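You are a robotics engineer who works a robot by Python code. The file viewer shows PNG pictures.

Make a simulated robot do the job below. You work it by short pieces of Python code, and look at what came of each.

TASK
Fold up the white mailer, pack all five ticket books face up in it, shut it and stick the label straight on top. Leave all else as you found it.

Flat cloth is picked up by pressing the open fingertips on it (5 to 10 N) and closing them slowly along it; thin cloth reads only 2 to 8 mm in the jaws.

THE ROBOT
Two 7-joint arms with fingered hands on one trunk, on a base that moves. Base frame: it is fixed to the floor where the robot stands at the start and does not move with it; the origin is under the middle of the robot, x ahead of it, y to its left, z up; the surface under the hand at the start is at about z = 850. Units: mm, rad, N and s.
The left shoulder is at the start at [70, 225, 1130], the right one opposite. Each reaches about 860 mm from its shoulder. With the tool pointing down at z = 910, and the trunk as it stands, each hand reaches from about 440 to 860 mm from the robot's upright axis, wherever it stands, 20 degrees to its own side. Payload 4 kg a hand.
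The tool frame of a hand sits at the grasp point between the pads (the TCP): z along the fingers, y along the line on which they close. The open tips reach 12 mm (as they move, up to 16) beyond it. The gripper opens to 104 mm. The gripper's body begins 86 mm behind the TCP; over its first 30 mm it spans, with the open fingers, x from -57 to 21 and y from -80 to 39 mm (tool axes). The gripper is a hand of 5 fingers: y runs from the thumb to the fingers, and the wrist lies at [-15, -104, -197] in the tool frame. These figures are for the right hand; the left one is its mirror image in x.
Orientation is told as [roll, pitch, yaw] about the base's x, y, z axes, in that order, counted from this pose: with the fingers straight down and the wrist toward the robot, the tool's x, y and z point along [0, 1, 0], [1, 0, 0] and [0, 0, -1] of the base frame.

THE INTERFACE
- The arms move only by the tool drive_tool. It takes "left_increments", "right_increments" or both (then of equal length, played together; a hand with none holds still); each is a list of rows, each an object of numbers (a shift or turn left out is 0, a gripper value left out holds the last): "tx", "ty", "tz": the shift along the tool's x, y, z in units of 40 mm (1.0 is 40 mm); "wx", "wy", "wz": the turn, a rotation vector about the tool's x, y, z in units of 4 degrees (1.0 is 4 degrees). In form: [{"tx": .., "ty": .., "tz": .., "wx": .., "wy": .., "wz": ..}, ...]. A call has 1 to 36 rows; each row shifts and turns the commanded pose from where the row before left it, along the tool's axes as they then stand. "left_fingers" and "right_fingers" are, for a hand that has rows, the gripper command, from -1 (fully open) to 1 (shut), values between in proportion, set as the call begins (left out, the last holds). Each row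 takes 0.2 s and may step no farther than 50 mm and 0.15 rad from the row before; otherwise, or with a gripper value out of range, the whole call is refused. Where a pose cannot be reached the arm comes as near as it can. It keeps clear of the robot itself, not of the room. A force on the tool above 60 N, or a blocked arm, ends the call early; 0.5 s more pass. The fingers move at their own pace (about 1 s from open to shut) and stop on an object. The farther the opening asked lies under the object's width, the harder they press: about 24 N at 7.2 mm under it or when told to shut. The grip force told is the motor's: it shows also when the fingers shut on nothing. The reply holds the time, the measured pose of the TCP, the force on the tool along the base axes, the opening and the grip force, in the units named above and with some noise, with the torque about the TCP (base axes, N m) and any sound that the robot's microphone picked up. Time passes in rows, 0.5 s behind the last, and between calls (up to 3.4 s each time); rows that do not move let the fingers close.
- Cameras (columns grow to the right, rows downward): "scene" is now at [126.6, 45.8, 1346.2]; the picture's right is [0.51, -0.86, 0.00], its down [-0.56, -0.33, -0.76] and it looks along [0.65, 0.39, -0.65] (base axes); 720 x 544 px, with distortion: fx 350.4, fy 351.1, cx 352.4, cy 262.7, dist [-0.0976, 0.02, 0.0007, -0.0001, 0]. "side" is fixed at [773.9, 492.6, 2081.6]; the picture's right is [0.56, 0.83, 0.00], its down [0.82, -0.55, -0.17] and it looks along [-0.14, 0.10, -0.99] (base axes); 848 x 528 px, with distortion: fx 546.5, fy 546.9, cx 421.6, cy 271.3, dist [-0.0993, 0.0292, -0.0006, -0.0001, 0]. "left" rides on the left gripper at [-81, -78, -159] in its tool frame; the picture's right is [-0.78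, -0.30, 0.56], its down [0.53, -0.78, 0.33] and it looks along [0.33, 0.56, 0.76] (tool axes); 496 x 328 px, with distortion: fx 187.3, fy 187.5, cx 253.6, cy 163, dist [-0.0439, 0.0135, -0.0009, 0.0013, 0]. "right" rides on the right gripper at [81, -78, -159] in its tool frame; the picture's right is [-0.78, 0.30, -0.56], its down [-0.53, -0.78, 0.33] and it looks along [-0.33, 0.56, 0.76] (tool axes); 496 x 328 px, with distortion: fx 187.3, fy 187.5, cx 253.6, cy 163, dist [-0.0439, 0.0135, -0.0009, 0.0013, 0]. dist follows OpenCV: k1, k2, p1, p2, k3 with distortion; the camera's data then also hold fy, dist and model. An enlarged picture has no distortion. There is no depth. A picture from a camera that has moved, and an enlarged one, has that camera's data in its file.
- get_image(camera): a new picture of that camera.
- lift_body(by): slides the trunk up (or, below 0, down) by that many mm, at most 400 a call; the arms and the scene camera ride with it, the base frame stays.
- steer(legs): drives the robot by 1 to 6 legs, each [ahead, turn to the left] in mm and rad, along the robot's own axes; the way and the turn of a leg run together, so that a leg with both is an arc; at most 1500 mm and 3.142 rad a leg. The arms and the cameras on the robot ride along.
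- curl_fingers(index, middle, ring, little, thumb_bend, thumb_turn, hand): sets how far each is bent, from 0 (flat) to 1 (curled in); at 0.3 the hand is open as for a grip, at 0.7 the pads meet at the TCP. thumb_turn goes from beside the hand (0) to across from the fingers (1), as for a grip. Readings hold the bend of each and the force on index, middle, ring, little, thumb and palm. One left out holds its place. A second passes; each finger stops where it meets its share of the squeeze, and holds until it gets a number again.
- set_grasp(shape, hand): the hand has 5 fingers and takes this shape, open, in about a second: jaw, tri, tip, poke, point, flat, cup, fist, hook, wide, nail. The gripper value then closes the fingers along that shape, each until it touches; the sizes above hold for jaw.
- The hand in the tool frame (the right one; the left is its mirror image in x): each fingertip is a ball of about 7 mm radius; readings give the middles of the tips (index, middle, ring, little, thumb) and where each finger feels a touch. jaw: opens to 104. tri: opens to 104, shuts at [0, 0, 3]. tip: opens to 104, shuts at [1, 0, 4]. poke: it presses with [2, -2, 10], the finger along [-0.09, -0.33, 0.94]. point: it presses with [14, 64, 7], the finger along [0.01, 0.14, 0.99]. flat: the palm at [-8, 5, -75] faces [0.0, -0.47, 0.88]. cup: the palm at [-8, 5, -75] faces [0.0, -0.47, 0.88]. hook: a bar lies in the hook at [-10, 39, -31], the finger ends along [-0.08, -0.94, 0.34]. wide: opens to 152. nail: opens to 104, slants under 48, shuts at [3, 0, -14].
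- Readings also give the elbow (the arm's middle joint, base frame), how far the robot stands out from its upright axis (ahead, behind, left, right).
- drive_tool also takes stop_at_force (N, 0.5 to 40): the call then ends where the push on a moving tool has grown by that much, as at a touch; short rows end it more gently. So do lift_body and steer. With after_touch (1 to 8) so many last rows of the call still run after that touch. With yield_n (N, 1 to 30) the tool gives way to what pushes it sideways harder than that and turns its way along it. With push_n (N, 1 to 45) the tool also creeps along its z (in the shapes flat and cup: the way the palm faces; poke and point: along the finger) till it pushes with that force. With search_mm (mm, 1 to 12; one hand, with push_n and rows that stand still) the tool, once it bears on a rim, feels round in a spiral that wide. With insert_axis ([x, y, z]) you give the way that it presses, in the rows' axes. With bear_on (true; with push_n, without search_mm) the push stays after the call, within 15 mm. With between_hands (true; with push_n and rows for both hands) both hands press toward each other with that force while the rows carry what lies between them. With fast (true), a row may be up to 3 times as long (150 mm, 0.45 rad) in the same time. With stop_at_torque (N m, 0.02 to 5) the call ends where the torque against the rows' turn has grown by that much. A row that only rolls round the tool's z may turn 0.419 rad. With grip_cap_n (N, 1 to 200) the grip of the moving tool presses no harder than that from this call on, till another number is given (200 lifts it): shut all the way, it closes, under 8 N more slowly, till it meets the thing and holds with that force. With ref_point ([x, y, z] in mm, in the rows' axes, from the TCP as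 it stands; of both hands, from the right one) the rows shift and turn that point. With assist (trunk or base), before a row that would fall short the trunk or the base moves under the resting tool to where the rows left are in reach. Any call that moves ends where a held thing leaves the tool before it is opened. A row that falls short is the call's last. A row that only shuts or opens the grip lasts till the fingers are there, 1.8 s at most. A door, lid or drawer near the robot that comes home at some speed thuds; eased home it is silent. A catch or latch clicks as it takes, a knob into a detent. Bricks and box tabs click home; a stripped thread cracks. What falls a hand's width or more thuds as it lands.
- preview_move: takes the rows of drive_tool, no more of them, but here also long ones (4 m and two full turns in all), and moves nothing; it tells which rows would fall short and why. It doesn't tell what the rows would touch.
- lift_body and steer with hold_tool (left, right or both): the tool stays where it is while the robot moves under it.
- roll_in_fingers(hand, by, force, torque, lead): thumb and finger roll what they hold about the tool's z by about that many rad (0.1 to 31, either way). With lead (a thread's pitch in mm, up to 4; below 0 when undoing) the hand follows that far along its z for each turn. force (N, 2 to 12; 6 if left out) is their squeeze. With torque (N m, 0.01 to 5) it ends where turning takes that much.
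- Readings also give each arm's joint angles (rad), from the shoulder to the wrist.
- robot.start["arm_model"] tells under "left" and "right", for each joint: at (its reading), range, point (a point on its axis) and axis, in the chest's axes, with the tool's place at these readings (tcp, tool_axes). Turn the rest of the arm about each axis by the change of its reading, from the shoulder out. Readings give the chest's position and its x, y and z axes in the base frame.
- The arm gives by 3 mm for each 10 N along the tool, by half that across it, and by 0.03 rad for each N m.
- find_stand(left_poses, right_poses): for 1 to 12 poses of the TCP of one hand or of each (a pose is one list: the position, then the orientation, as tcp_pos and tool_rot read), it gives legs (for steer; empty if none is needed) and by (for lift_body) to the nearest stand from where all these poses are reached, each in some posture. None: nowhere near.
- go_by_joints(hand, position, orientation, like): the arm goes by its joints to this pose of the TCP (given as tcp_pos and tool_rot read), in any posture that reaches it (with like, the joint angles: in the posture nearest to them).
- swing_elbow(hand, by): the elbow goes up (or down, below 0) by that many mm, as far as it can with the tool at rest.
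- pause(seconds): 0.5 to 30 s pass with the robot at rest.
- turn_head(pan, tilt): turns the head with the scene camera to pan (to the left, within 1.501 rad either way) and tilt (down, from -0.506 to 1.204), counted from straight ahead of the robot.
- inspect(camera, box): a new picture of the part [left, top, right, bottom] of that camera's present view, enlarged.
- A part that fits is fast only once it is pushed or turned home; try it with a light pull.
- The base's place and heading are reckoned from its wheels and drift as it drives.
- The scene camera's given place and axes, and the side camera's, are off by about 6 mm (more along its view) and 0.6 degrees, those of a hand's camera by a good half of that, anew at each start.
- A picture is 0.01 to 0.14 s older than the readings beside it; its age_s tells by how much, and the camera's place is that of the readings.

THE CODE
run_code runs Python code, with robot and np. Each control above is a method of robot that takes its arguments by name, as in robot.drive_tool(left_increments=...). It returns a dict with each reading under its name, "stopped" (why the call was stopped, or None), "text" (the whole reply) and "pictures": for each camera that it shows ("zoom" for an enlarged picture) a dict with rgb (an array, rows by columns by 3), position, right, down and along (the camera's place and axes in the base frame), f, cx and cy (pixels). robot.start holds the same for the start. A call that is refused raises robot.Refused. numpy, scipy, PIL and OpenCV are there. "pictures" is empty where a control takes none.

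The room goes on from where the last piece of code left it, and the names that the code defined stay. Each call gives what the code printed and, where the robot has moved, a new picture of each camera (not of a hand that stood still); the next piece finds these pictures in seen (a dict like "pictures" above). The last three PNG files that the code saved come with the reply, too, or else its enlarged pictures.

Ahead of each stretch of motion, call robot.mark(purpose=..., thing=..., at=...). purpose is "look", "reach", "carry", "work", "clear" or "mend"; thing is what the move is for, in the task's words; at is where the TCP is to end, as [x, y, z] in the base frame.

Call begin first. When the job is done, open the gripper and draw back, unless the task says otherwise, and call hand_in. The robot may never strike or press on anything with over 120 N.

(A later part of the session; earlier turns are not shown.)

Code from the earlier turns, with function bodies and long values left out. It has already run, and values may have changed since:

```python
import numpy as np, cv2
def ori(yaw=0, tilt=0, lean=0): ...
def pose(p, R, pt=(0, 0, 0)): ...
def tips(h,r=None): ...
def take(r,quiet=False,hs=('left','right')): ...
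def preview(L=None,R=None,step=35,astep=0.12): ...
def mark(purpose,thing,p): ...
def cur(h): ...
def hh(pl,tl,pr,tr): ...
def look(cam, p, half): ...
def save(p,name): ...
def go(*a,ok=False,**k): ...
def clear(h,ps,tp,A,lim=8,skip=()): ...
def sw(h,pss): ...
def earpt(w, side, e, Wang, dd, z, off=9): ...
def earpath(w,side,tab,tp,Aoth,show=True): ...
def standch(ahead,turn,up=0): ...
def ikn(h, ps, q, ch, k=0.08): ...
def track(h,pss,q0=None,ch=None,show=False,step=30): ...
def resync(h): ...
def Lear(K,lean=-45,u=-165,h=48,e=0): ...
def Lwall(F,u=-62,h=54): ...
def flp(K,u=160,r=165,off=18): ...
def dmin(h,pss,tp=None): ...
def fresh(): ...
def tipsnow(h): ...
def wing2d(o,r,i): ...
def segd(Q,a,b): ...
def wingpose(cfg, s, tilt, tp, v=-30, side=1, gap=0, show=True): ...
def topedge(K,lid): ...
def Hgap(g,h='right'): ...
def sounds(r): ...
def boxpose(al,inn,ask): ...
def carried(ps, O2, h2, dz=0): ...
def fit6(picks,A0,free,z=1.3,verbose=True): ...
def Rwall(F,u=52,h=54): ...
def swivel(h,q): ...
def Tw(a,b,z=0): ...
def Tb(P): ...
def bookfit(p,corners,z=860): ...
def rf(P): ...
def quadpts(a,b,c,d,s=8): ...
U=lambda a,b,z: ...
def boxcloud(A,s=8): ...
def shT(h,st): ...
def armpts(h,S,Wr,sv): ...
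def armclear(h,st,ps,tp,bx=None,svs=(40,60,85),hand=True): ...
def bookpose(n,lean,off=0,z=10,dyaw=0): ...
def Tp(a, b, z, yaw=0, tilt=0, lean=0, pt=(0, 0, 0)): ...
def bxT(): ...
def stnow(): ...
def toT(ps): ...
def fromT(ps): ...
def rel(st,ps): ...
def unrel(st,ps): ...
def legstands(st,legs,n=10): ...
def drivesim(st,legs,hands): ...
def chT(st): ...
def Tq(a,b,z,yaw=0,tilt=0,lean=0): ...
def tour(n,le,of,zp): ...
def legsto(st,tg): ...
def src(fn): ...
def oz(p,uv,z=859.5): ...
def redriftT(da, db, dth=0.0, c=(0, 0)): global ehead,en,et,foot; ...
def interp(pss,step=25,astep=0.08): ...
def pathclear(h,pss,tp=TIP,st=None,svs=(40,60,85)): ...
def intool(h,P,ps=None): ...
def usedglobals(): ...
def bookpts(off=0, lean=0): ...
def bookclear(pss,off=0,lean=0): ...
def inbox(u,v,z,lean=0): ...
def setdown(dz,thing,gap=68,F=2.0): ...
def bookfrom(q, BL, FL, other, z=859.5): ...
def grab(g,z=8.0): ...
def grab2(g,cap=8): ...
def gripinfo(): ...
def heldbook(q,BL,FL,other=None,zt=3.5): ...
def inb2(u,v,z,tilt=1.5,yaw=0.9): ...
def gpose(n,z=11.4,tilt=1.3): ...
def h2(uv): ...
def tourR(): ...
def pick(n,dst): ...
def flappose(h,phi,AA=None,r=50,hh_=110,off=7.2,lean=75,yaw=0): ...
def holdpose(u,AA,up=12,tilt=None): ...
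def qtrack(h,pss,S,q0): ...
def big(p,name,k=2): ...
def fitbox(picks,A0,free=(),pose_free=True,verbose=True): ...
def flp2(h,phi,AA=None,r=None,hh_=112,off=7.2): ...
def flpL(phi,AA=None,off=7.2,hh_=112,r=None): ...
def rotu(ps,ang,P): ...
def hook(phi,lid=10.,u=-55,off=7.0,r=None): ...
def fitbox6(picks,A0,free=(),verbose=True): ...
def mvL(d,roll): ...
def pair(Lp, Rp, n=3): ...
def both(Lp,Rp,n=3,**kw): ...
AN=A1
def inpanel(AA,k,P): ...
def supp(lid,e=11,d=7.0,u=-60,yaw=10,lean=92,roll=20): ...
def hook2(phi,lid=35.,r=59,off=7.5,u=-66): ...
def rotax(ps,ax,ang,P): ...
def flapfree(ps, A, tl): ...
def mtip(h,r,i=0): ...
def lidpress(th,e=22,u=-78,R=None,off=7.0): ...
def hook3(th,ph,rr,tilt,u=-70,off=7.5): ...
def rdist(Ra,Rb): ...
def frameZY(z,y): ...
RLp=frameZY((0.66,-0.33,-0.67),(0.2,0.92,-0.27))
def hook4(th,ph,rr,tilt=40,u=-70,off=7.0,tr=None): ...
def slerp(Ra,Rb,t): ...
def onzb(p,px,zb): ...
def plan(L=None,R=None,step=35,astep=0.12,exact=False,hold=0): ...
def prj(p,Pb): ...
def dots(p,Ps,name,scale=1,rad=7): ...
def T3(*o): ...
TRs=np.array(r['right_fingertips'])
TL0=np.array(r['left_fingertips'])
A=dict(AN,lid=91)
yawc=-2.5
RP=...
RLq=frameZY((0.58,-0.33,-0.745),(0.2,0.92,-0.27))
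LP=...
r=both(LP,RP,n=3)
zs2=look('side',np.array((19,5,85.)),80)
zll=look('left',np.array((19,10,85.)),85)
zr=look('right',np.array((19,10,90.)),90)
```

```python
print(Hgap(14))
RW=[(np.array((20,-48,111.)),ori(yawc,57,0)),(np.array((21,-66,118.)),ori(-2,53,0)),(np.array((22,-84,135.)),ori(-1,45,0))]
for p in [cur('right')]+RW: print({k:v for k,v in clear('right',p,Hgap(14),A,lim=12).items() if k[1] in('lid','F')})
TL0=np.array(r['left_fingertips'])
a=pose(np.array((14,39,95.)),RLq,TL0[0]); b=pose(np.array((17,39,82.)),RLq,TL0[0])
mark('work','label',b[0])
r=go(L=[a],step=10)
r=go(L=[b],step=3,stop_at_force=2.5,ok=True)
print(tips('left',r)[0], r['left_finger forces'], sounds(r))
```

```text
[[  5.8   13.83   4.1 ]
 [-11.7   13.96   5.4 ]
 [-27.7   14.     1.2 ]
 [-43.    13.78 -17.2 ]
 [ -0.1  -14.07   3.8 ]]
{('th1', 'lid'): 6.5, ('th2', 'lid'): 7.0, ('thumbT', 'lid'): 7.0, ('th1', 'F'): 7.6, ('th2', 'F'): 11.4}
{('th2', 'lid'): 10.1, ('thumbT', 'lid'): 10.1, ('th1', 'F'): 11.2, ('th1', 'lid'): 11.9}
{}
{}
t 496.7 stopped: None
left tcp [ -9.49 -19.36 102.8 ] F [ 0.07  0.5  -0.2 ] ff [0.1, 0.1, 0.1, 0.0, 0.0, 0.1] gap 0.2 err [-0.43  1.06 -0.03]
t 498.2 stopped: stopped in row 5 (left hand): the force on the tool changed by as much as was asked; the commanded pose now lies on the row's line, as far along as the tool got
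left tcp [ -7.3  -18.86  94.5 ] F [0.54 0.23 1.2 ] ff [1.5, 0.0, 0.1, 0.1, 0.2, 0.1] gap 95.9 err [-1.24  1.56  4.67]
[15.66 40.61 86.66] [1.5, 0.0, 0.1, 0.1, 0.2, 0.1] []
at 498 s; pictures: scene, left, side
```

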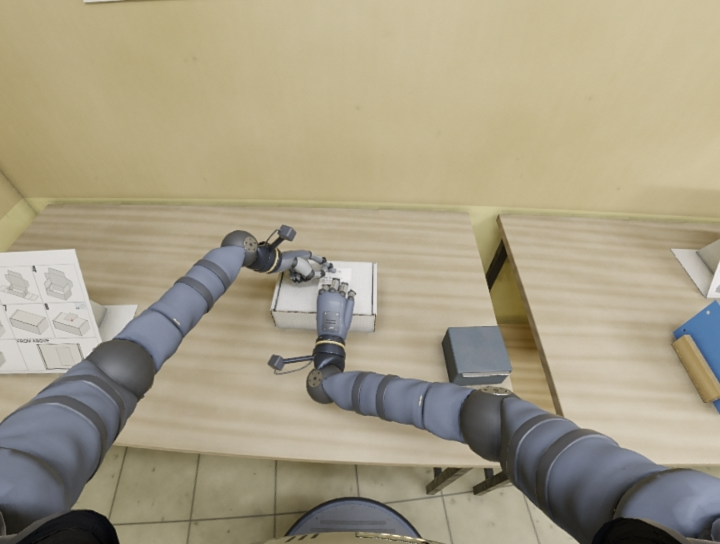

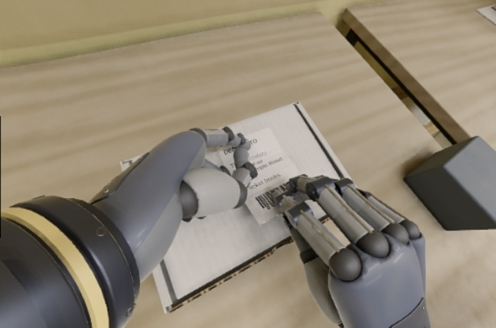

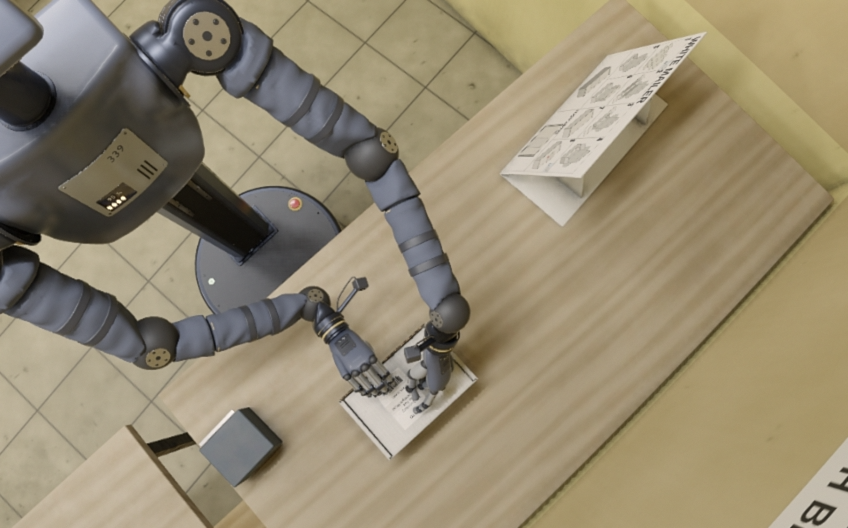

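```python
resync('left'); lc=cur('left'); print(lc[0])
l2=(lc[0]+np.array((0,0,-2.0)),lc[1])
mark('clear','label',RW[-1][0])
r=go(L=[l2],R=[cur('right')],rf=1-2*14/104,hold=0,grip_cap_n=200)
print(r['right_finger_gap'],r['right_finger forces'])
if r['right_finger_gap']>8:
    r=go(R=RW,step=10,astep=0.06)
print(r['left_finger forces'], sounds(r))
zs2=look('side',np.array((19,5,85.)),80); save(zs2,'zs2.png')
zll=look('left',np.array((19,0,85.)),85); big(zll,'zll2.png')
zr=look('right',np.array((19,0,85.)),90); big(zr,'zr.png')
```

```text
left aim - reading [ 0.5 -1.9 -0. ]
[ -6.76 -20.75  94.48]
t 498.9 stopped: None
left tcp [ -5.89 -19.67  93.5 ] F [-0.17  0.23  3.3 ] ff [3.4, 0.0, 0.1, 0.0, 0.0, 0.0] gap 95.9 err [0.87 1.08 1.02]
right tcp [ 20.4  -36.68 108.3 ] F [ 0.4  -0.06  0.2 ] ff [0.0, 0.1, 0.1, 0.1, 2.4, 0.0] gap 2.2 err [0.3  1.32 0.3 ]
2.2 [0.0, 0.1, 0.1, 0.1, 2.4, 0.0]
[3.4, 0.0, 0.1, 0.0, 0.0, 0.0] []
at 499 s; pictures: scene, right, side, zs2.png, zll2.png, zr.png
```

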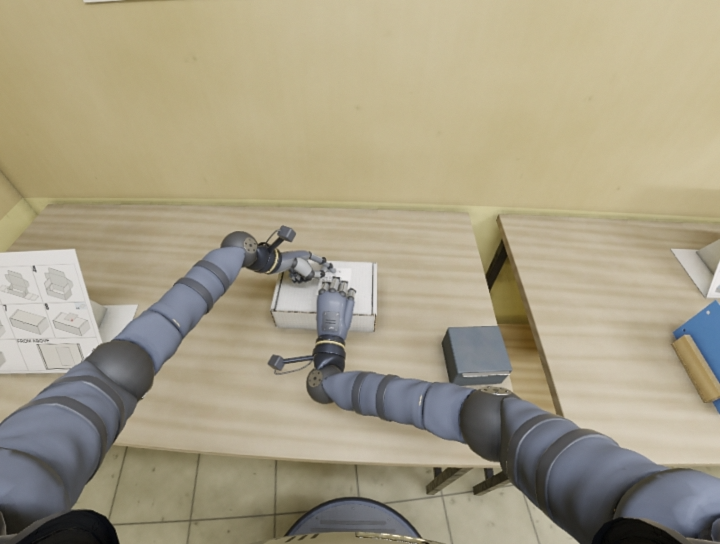

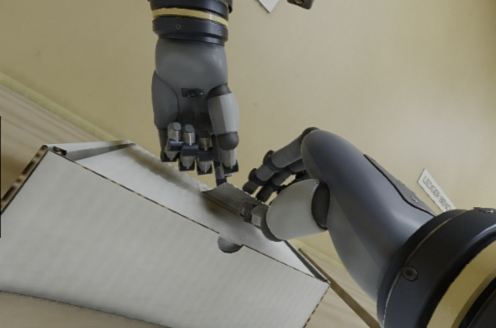

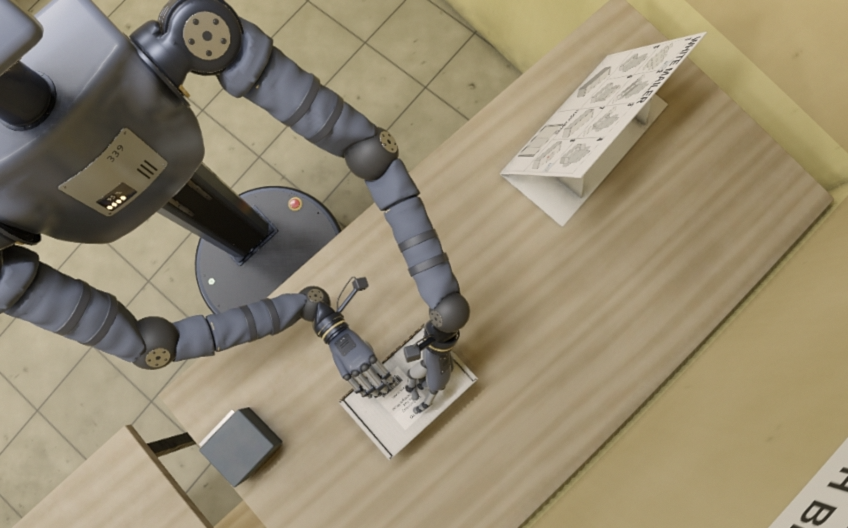

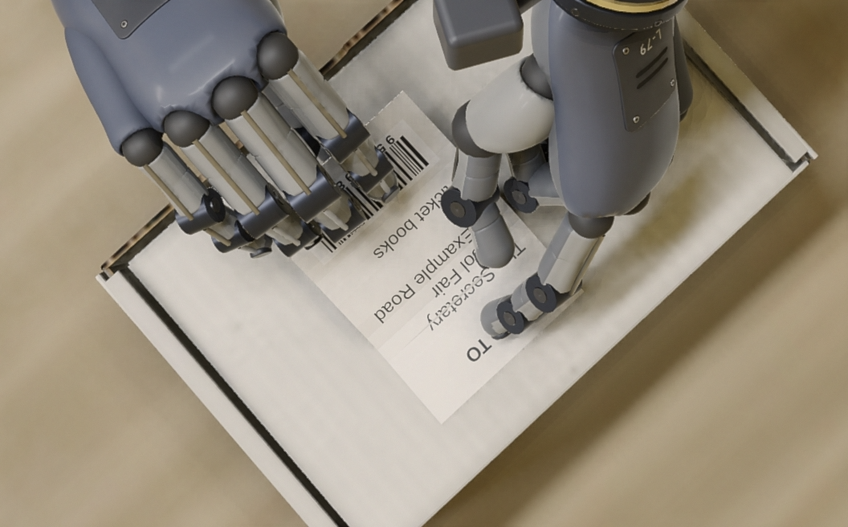

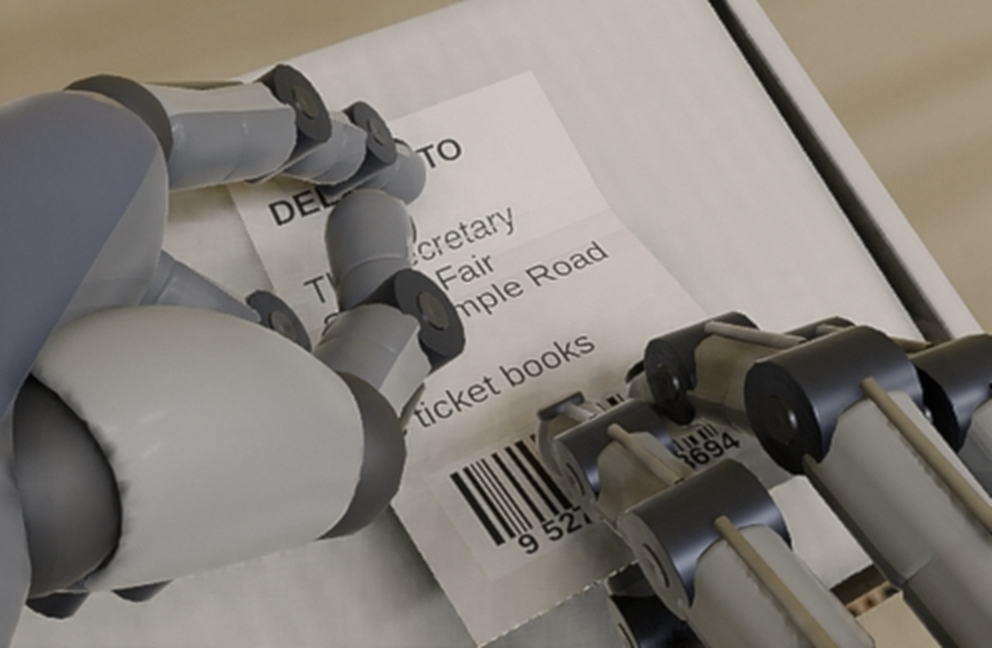

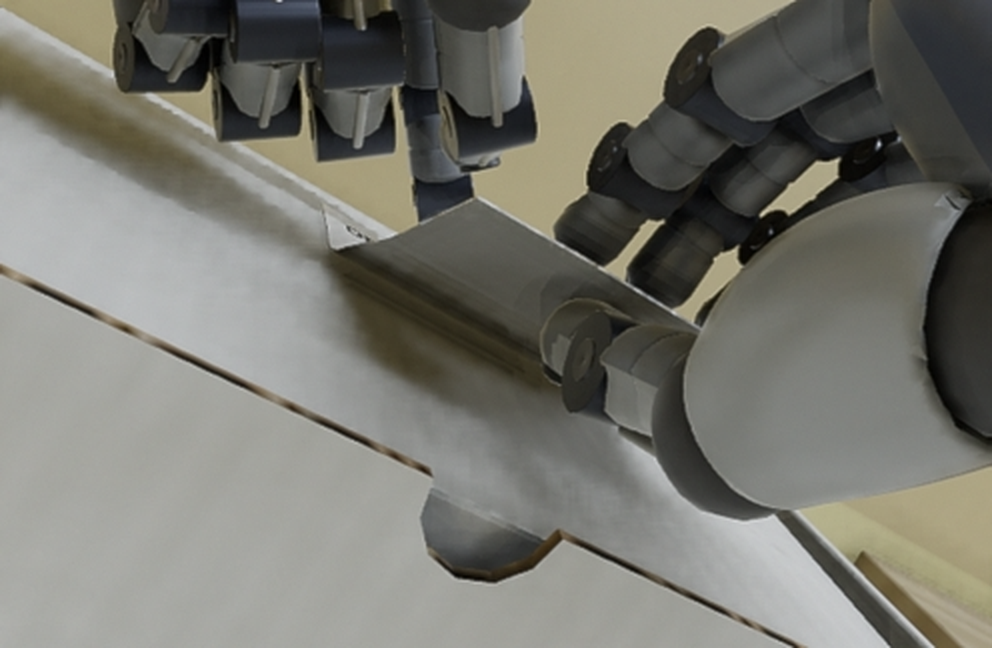

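```python
r=robot.pause(seconds=0.5); take(r)
print(r['right_fingertips'],r['right_touch'],r['right_ft_force'],r['right_finger_gap']); print(tips('right',r))
for k,px,z in [('BL',(582,288),81.5),('BR',(441,423),81.5),('FL',(404,91),107)]: print(k,np.round(onzb(zs2,px,z),1))
```

```text
t 499.6 stopped: None
left tcp [ -5.84 -19.27  93.9 ] F [-0.96 -0.37  4.1 ] ff [4.2, 0.0, 0.0, 0.0, 0.1, 0.1] gap 0.2 err [0.92 1.48 1.42]
right tcp [ 20.45 -36.29 108.  ] F [-0.65  0.39  0.3 ] ff [0.0, 0.0, 0.0, 0.0, 0.8, 0.1] gap 17.8 err [0.35 1.71 0.  ]
[[7.6, 13.7, 3.6], [-10.9, 13.6, 3.5], [-27.4, 14.1, 0.2], [-42.8, 16.7, -12.0], [0.5, -18.6, 3.4]] [None, None, None, None, [0.3, -12.3, 1.3]] [0.3, 0.7, 0.3] 17.8
[[ 13.23 -25.88 117.9 ]
 [ 31.72 -26.66 117.82]
 [ 48.12 -29.81 119.92]
 [ 63.21 -39.46 128.41]
 [ 19.68 -42.94  90.31]]
BL [-19.4  52.3  81.5]
BR [56.5 53.5 81.5]
FL [-19.  -51.5 107. ]
at 500 s; pictures: scene, right, left, side
```

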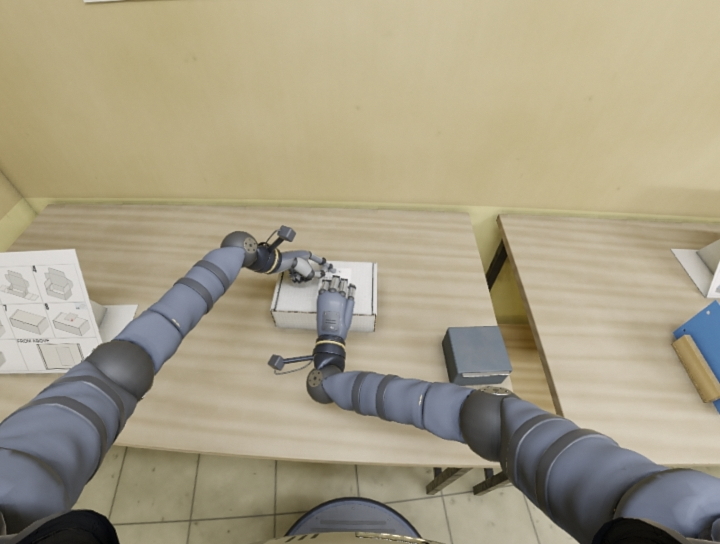

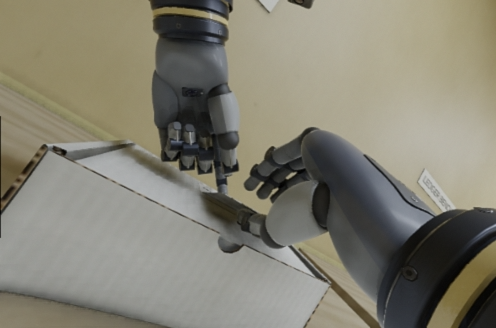

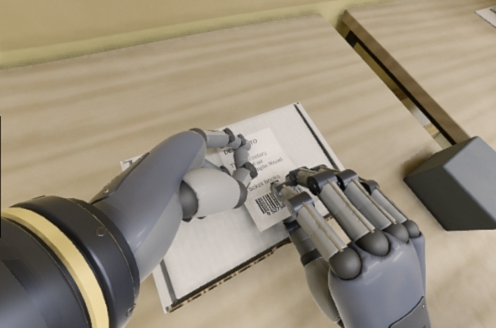

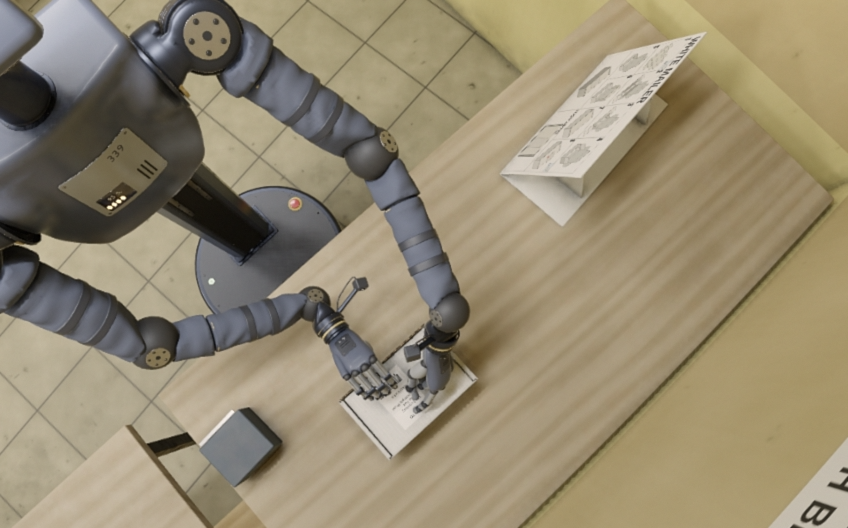

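```python
zs3=look('side',np.array((19,5,85.)),80); save(zs3,'zs3.png')
zll=look('left',np.array((19,0,85.)),85); big(zll,'zll2.png')
zr=look('right',np.array((19,-20,88.)),60); big(zr,'zr.png')
```

```text
at 500 s; pictures: zs3.png, zll2.png, zr.png
```

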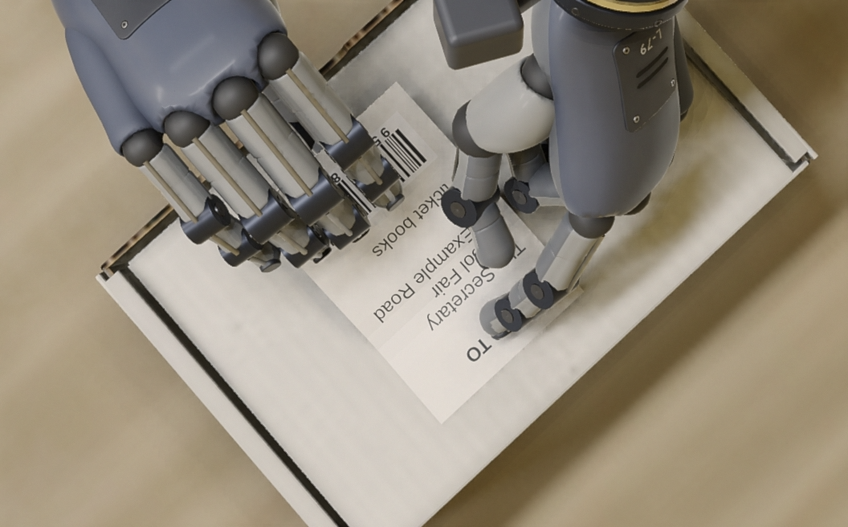

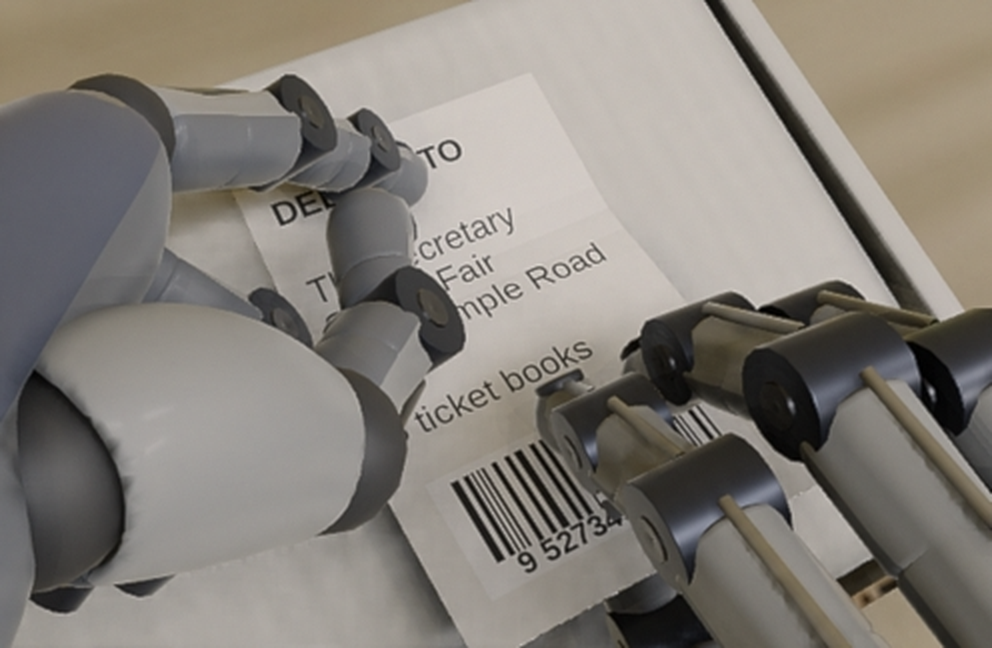

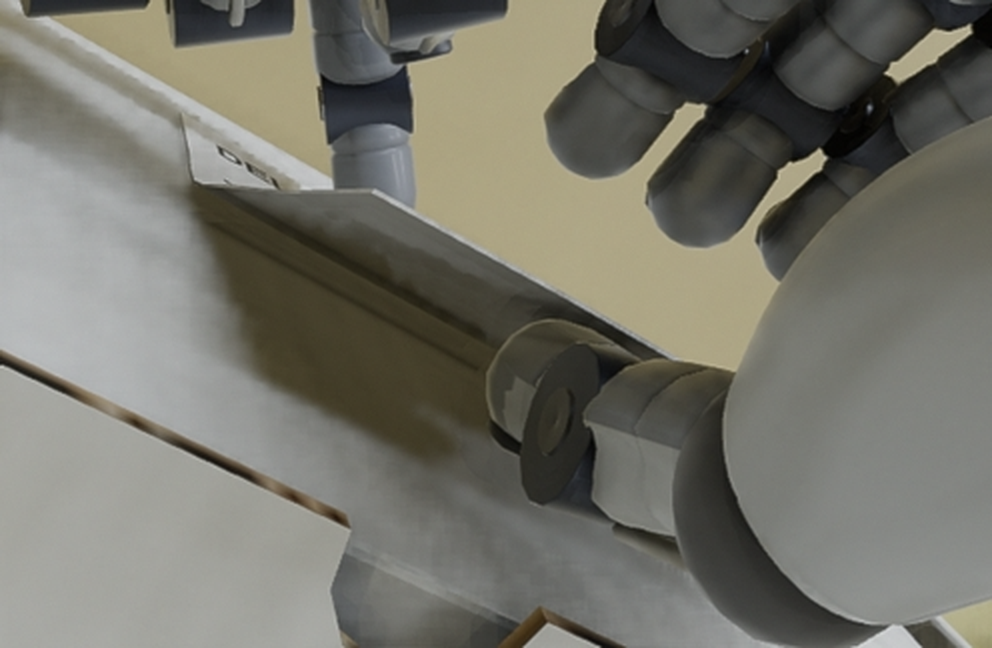

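```python
TRo=np.array(r['right_fingertips'])
RW=[(np.array((20,-48,109.)),ori(yawc,58.5,0)),(np.array((20,-61,110.)),ori(yawc,57.5,0))]
for p in [cur('right')]+RW: print({k:v for k,v in clear('right',p,TRo,dict(AN),lim=12).items() if k[1] in('lid','F')})
mark('clear','label',RW[-1][0])
r=go(R=RW,step=3.5,stop_at_force=3,ok=True)
print(r['left_finger forces'], r['right_touch'], sounds(r))
zs3=look('side',np.array((19,5,85.)),80); save(zs3,'zs3.png')
zll=look('left',np.array((19,0,85.)),85); big(zll,'zll2.png')
zr=look('right',np.array((19,-20,88.)),70); big(zr,'zr.png')
```

```text
{('th2', 'lid'): 4.8, ('thumbT', 'lid'): 4.8, ('th1', 'F'): 5.7, ('th1', 'lid'): 6.2, ('th2', 'F'): 9.0}
{('th2', 'lid'): 6.0, ('thumbT', 'lid'): 6.0, ('th1', 'F'): 6.4, ('th2', 'F'): 8.2, ('th1', 'lid'): 9.3}
{('th2', 'lid'): 7.3, ('thumbT', 'lid'): 7.3, ('th2', 'F'): 7.6, ('thumbT', 'F'): 9.6}
t 500.6 stopped: stopped in row 2 (right hand): the force on the tool changed by as much as was asked; the commanded pose now lies on the row's line, as far along as the tool got
right tcp [ 20.03 -39.26 107.9 ] F [-0.31 -0.76  0.1 ] ff [0.0, 0.1, 0.1, 0.1, 0.8, 0.0] gap 15.9 err [ 0.03 21.74 -2.1 ]
[1.6, 0.1, 0.0, 0.0, 0.1, 0.0] [None, None, None, None, [-0.3, -8.3, 3.5]] []
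at 501 s; pictures: scene, left, side, zs3.png, zll2.png, zr.png
```

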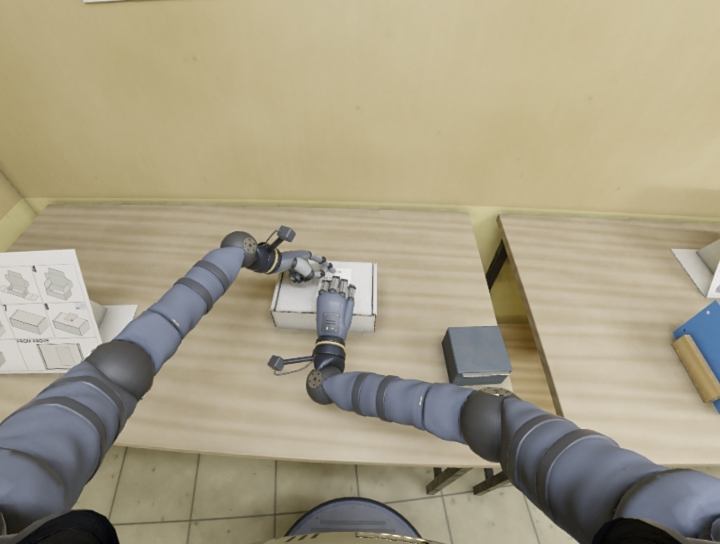

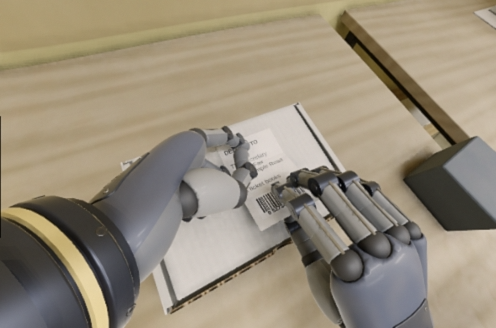

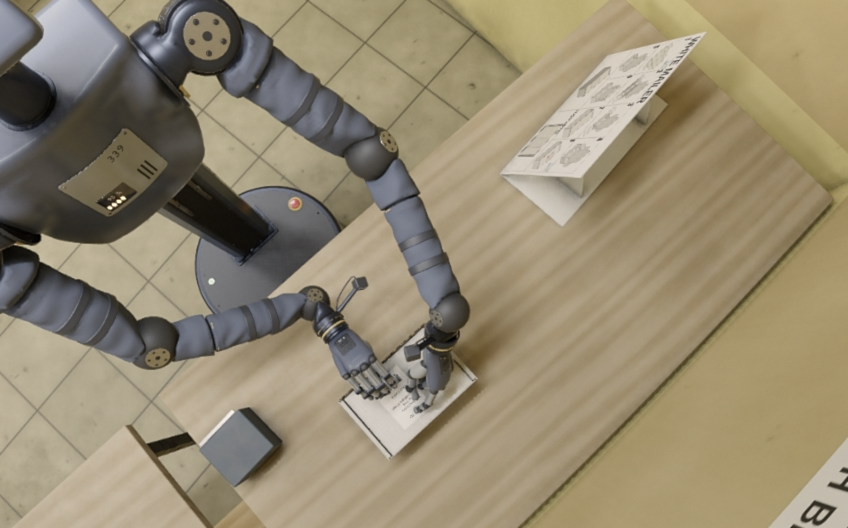

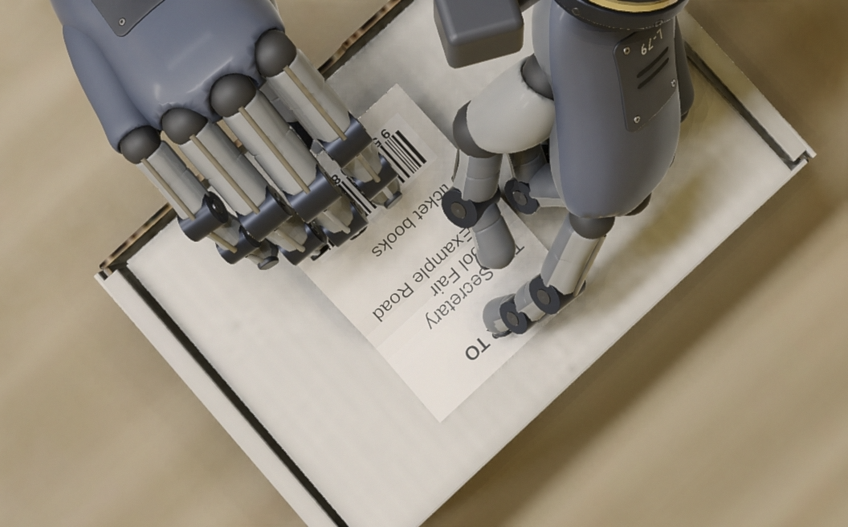

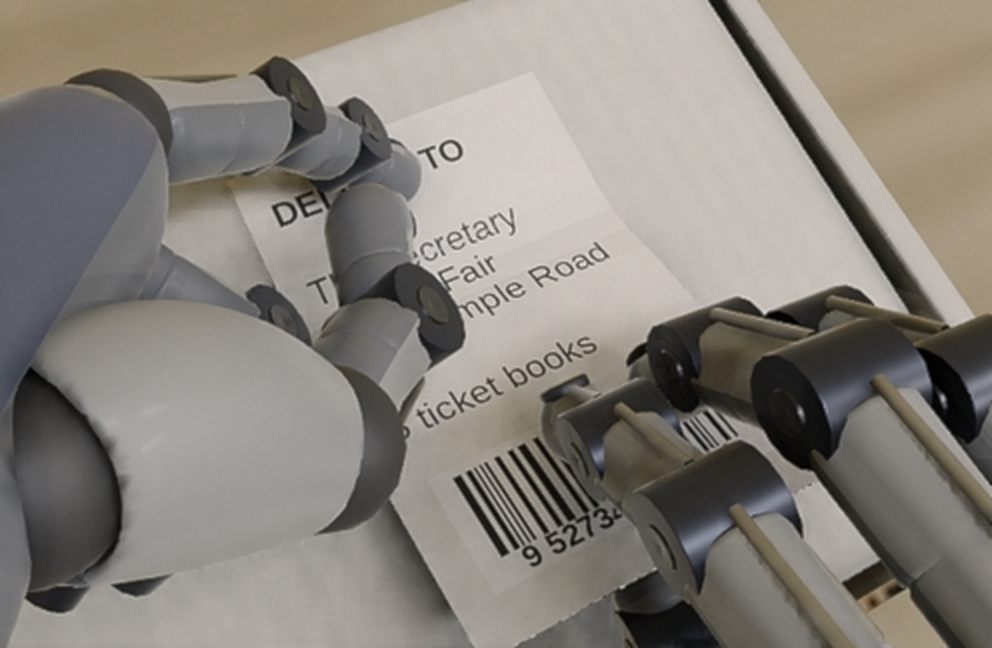

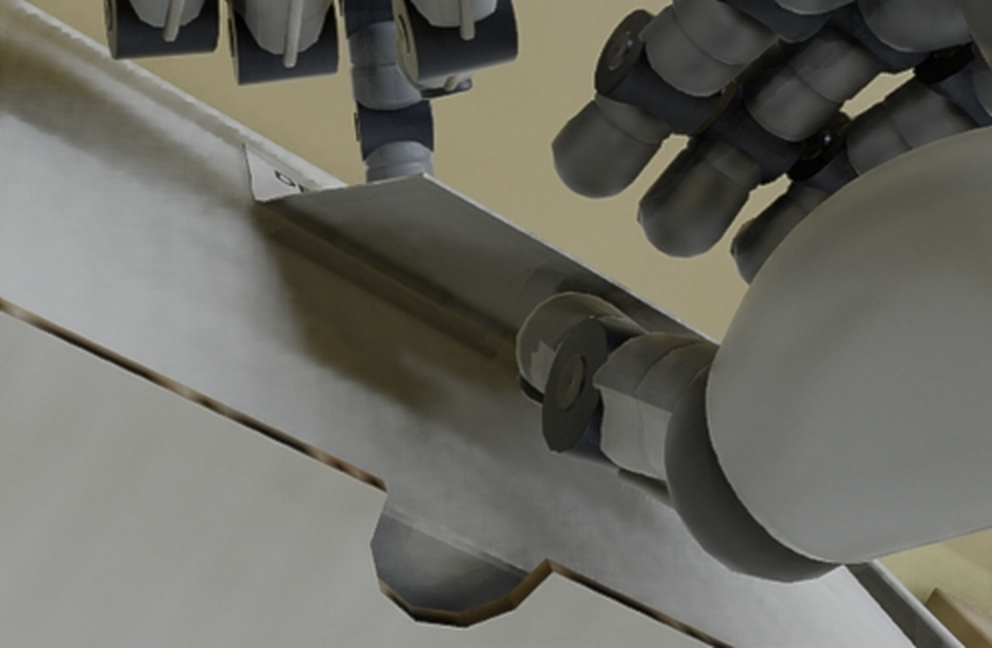

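```python
resync('right'); lc=cur('left')
l2=(lc[0]+np.array((1.0,1.0,-6.5)),lc[1])
mark('work','label',l2[0])
r=go(L=[l2],step=3.5)
print(r['left_finger forces'],tips('left',r)[0])
if r['left_finger forces'][0]>4:
    RW=[(np.array((20,-50,108.5)),ori(yawc,58.5,0)),(np.array((20,-64,110.)),ori(yawc,57.5,0))]
    mark('clear','label',RW[-1][0])
    r=go(R=RW,step=3.5,stop_at_force=7,ok=True)
    print(r['left_finger forces'], r['left_ft_force'], r['right_touch'], r['right_fingertips'][4], sounds(r))
zs3=look('side',np.array((19,5,85.)),80); save(zs3,'zs3.png')
zll=look('left',np.array((19,0,85.)),85); big(zll,'zll2.png')
zr=look('right',np.array((19,-20,88.)),70); big(zr,'zr.png')
```

```text
right aim - reading [0.9 0.9 0.5]
t 501.5 stopped: None
left tcp [ -6.97 -17.29  92.1 ] F [-2.63 -2.16  7.9 ] ff [8.5, 0.0, 0.0, 0.1, 0.0, 0.0] gap 0.0 err [-1.21  2.45  6.12]
[8.5, 0.0, 0.0, 0.1, 0.0, 0.0] [17.49 40.1  86.58]
t 503.8 stopped: None
right tcp [ 19.72 -64.56 110.5 ] F [ 0.91 -0.03  0.9 ] ff [0.0, 0.0, 0.0, 0.1, 0.0, 0.0] gap 15.6 err [-0.28 -0.56  0.5 ]
Traceback (most recent call last):
  File "code326", line 11, in <module>
    print(r['left_finger forces'], r['left_ft_force'], r['right_touch'], r['right_fingertips'][4], sounds(r))
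                                                       ~^^^^^^^^^^^^^^^
KeyError: 'right_touch'
at 504 s; pictures: scene, right, left, side
```

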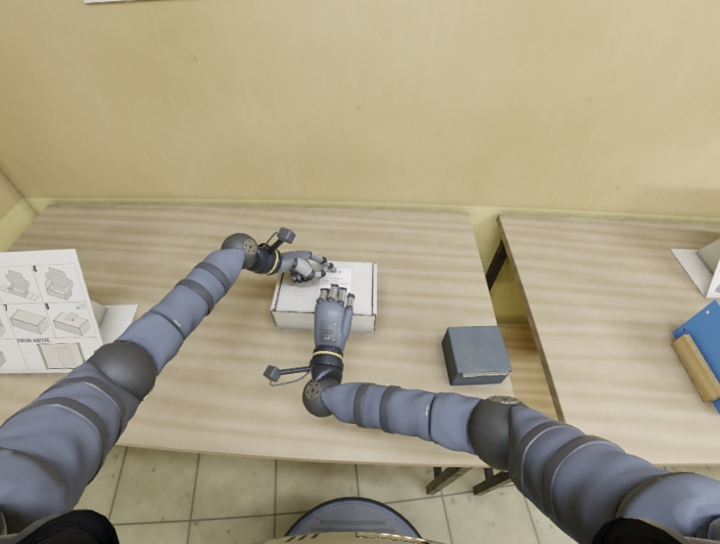

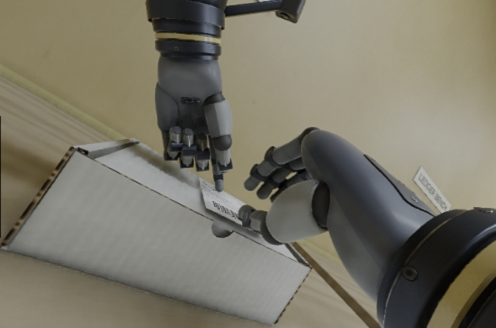

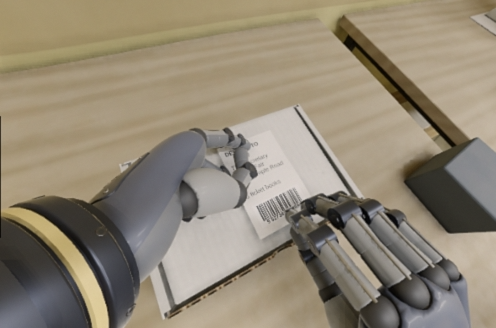

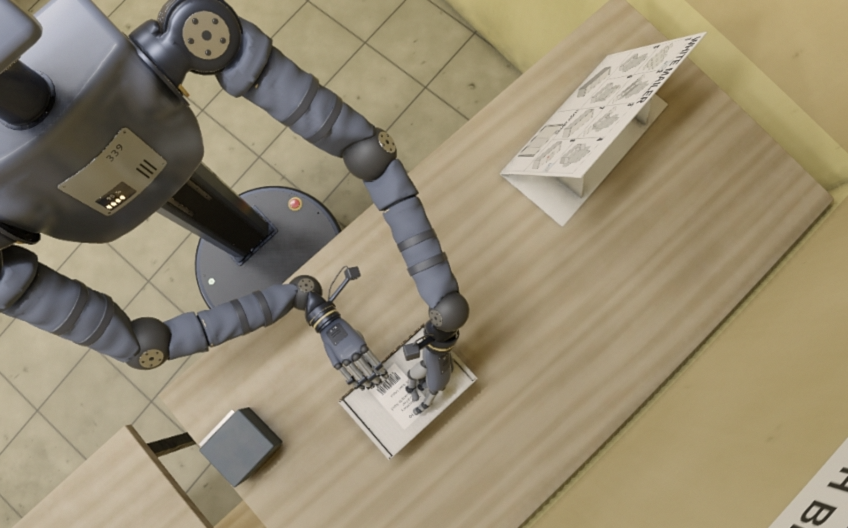

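```python
print(r['left_finger forces'], r['left_ft_force'], sounds(r))
zs3=look('side',np.array((19,5,85.)),80); save(zs3,'zs3.png')
zll=look('left',np.array((19,0,80.)),85); big(zll,'zll2.png')
zr=look('right',np.array((19,-20,82.)),70); big(zr,'zr.png')
```

```text
[8.5, 0.1, 0.1, 0.1, 0.0, 0.0] [-1.9, -1.0, 8.5] []
at 504 s; pictures: zs3.png, zll2.png, zr.png
```

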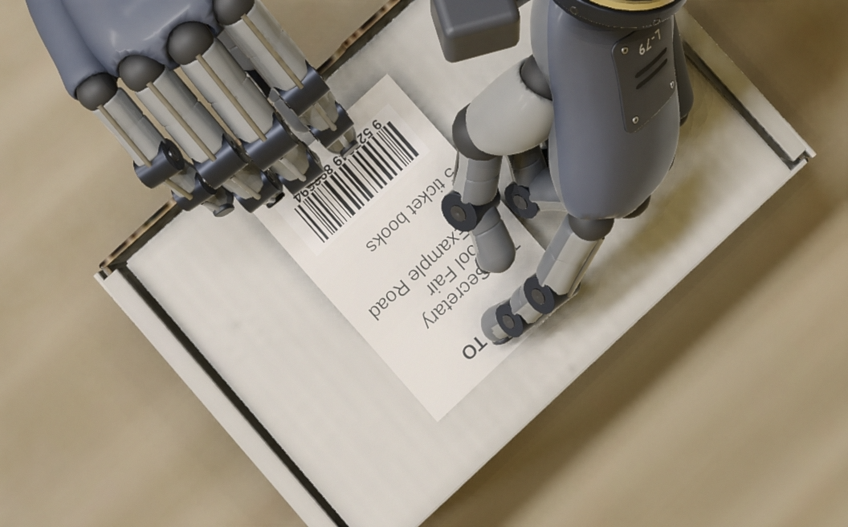

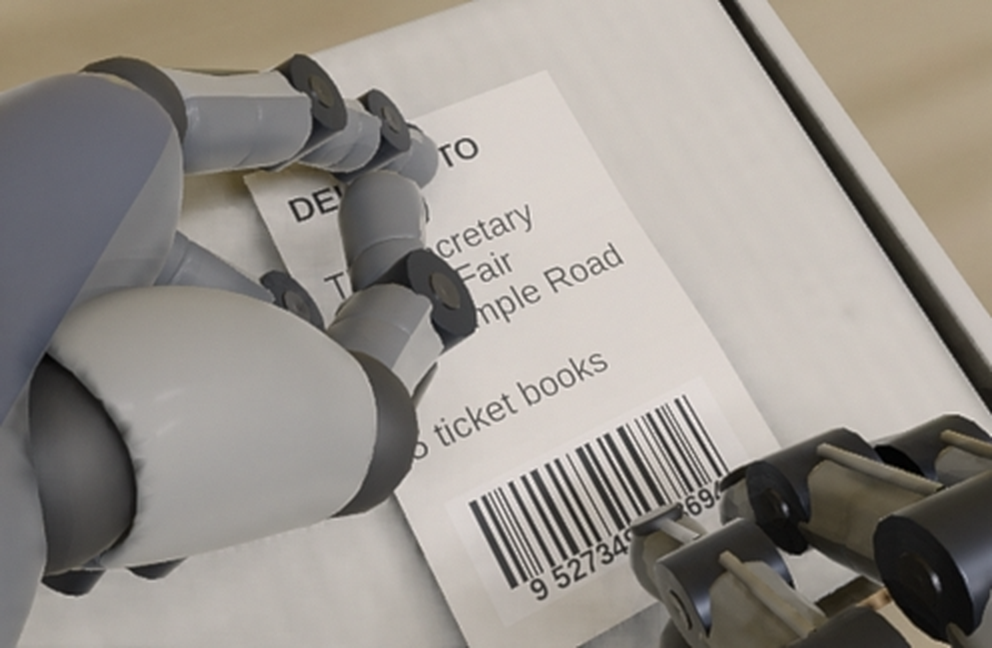

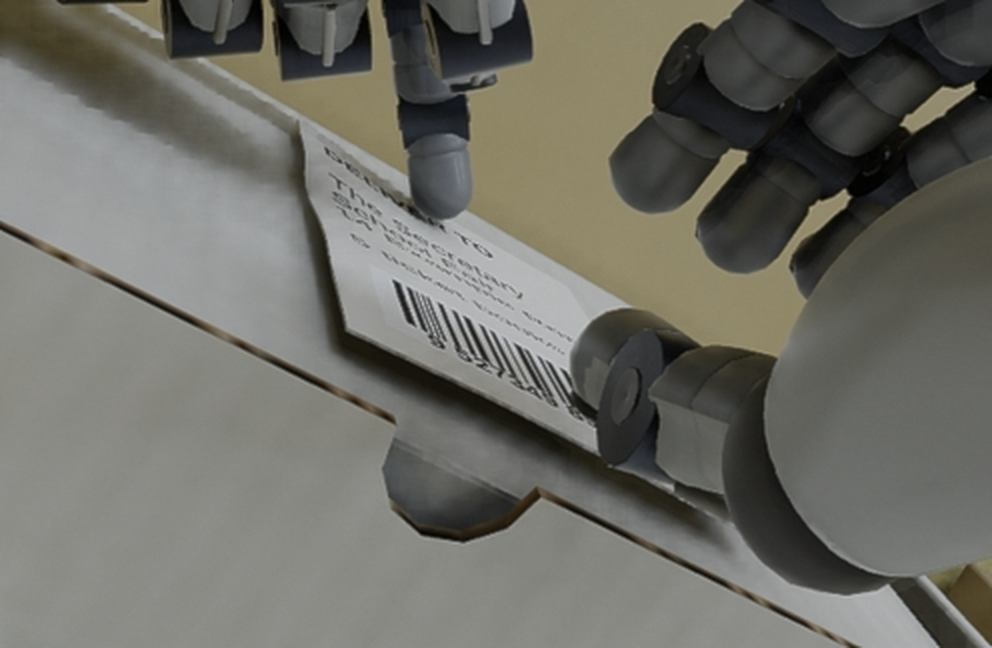

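```python
for k,px,z in [('BL',(579,287),81.5),('BR',(437,421),81),('FL',(387,73),82)]: print(k,np.round(onzb(zs3,px,z),1))
for k,px in [('KTL',(815,155)),('FTR',(95,277))]: print(k,np.round(onzb(zs3,px,80),1))
TL0=np.array(r['left_fingertips']); TRo=np.array(r['right_fingertips'])
FLT=np.array([[16,97,-31],[-11,104,-26],[-34,98,-32],[-56,80,-55],[42,15,-75.]])
RW=[(np.array((21,-84,114.)),ori(-1.5,46,0)),(np.array((22,-112,112.)),ori(0,17,0))]
lc=cur('left')
for p in RW: print(hh(lc,TL0,p,TRo),hh(lc,TL0,p,FLT),clear('right',p,TRo,AN,lim=10),sw('right',[p]))
for tip in [(19,12,86),(19,-55,85)]:
    p=pose(np.array(tip,float),ori(0,14,0),FLT[1]); print(np.round(p[0]),hh(lc,TL0,p,FLT),sw('right',[p]))
preview(R=RW+[pose(np.array((24,5,100.)),ori(0,14,0),FLT[1]),pose(np.array((24,-55,86.)),ori(0,14,0),FLT[1])])
```

```text
BL [-18.7  51.3  81.5]
BR [57.2 51.9 81. ]
FL [-17.8 -62.1  82. ]
KTL [-123.1   76.5   80. ]
FTR [121.2 -80.1  80. ]
(48.0, 'thM', 'index2') (60.5, 'th0', 'indexT') {} [532]
(57.1, 'thM', 'index1') (38.9, 'th1', 'indexT') {} [485]
[  8. -83.  36.] (5.7, 'middle1', 'index3') [555]
[   8. -150.   35.] (44.7, 'th1', 'indexT') [519]
11 rows: every row is in reach
right fingertips at the last pose, as now bent (base frame): [[667.0, 408.0, 886.0], [670.0, 390.0, 885.0], [671.0, 374.0, 889.0], [673.0, 358.0, 901.0], [640.0, 397.0, 879.0]]
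at 504 s; pictures: scene, side
```

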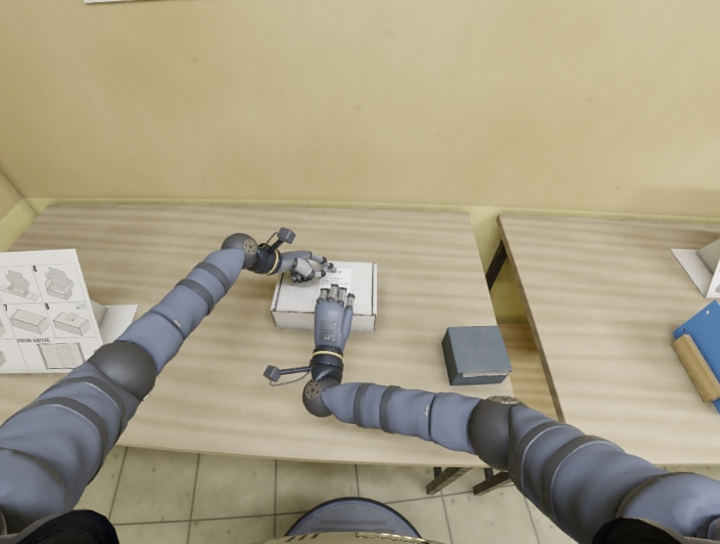

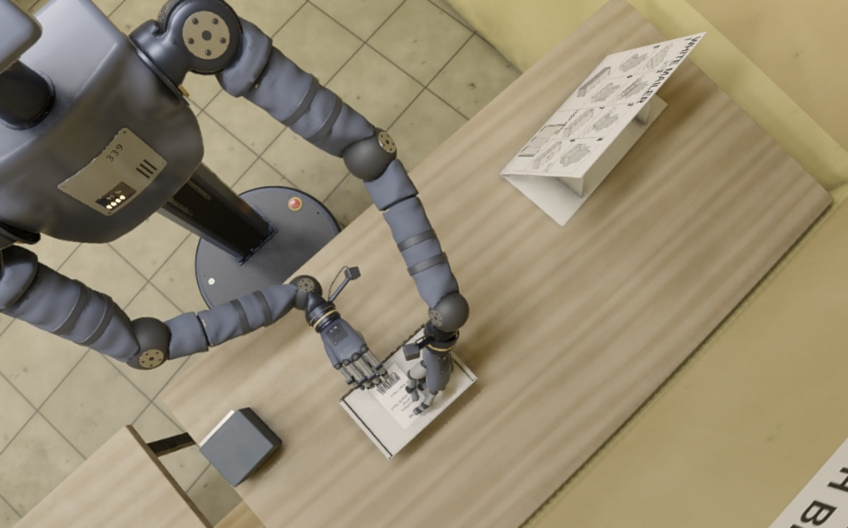

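```python
mark('reach','label',RW[-1][0])
r=go(R=RW,step=30,astep=0.13)
r=robot.set_grasp(shape='flat',hand='right'); take(r)
FLT=np.array(r['right_fingertips']); print(FLT, r['right_bend']); print(tips('right',r))
zr=robot.get_image(camera='right')['pictures']['right']; big(zr,'zr.png')
pl=robot.get_image(camera='left')['pictures']['left']; big(pl,'pl.png')
```

```text
t 506.1 stopped: None
right tcp [  20.79 -111.57  110.1 ] F [0.51 0.03 0.7 ] ff [0.1, 0.1, 0.0, 0.1, 0.0, 0.0] gap 15.6 err [-1.21  0.43 -1.9 ]
t 507.0 stopped: None
left tcp [ -5.32 -17.73  93.6 ] F [ 0.7  -1.51  8.3 ] ff [8.4, 0.0, 0.0, 0.1, 0.0, 0.0] gap 95.9 err [0.44 2.02 7.62]
right tcp [  20.79 -111.57  110.3 ] F [-1.29  0.18  0.1 ] ff [0.0, 0.0, 0.0, 0.1, 0.0, 0.0] gap 95.7 err [-1.21  0.43 -1.7 ]
[[ 12.2  92.3 -20. ]
 [-11.2  98.5 -11.7]
 [-32.4  92.7 -19.3]
 [-56.6  70.3 -30.2]
 [ 45.2  52.4 -45.4]] [0.05, 0.05, 0.05, 0.1, 0.34, 0.2]
[[  9.   -29.11 156.46]
 [ 32.42 -20.85 150.29]
 [ 53.6  -28.7  155.82]
 [ 77.71 -53.4  159.64]
 [-24.15 -74.57 169.13]]
at 507 s; pictures: scene, right, left, side, zr.png, pl.png
```

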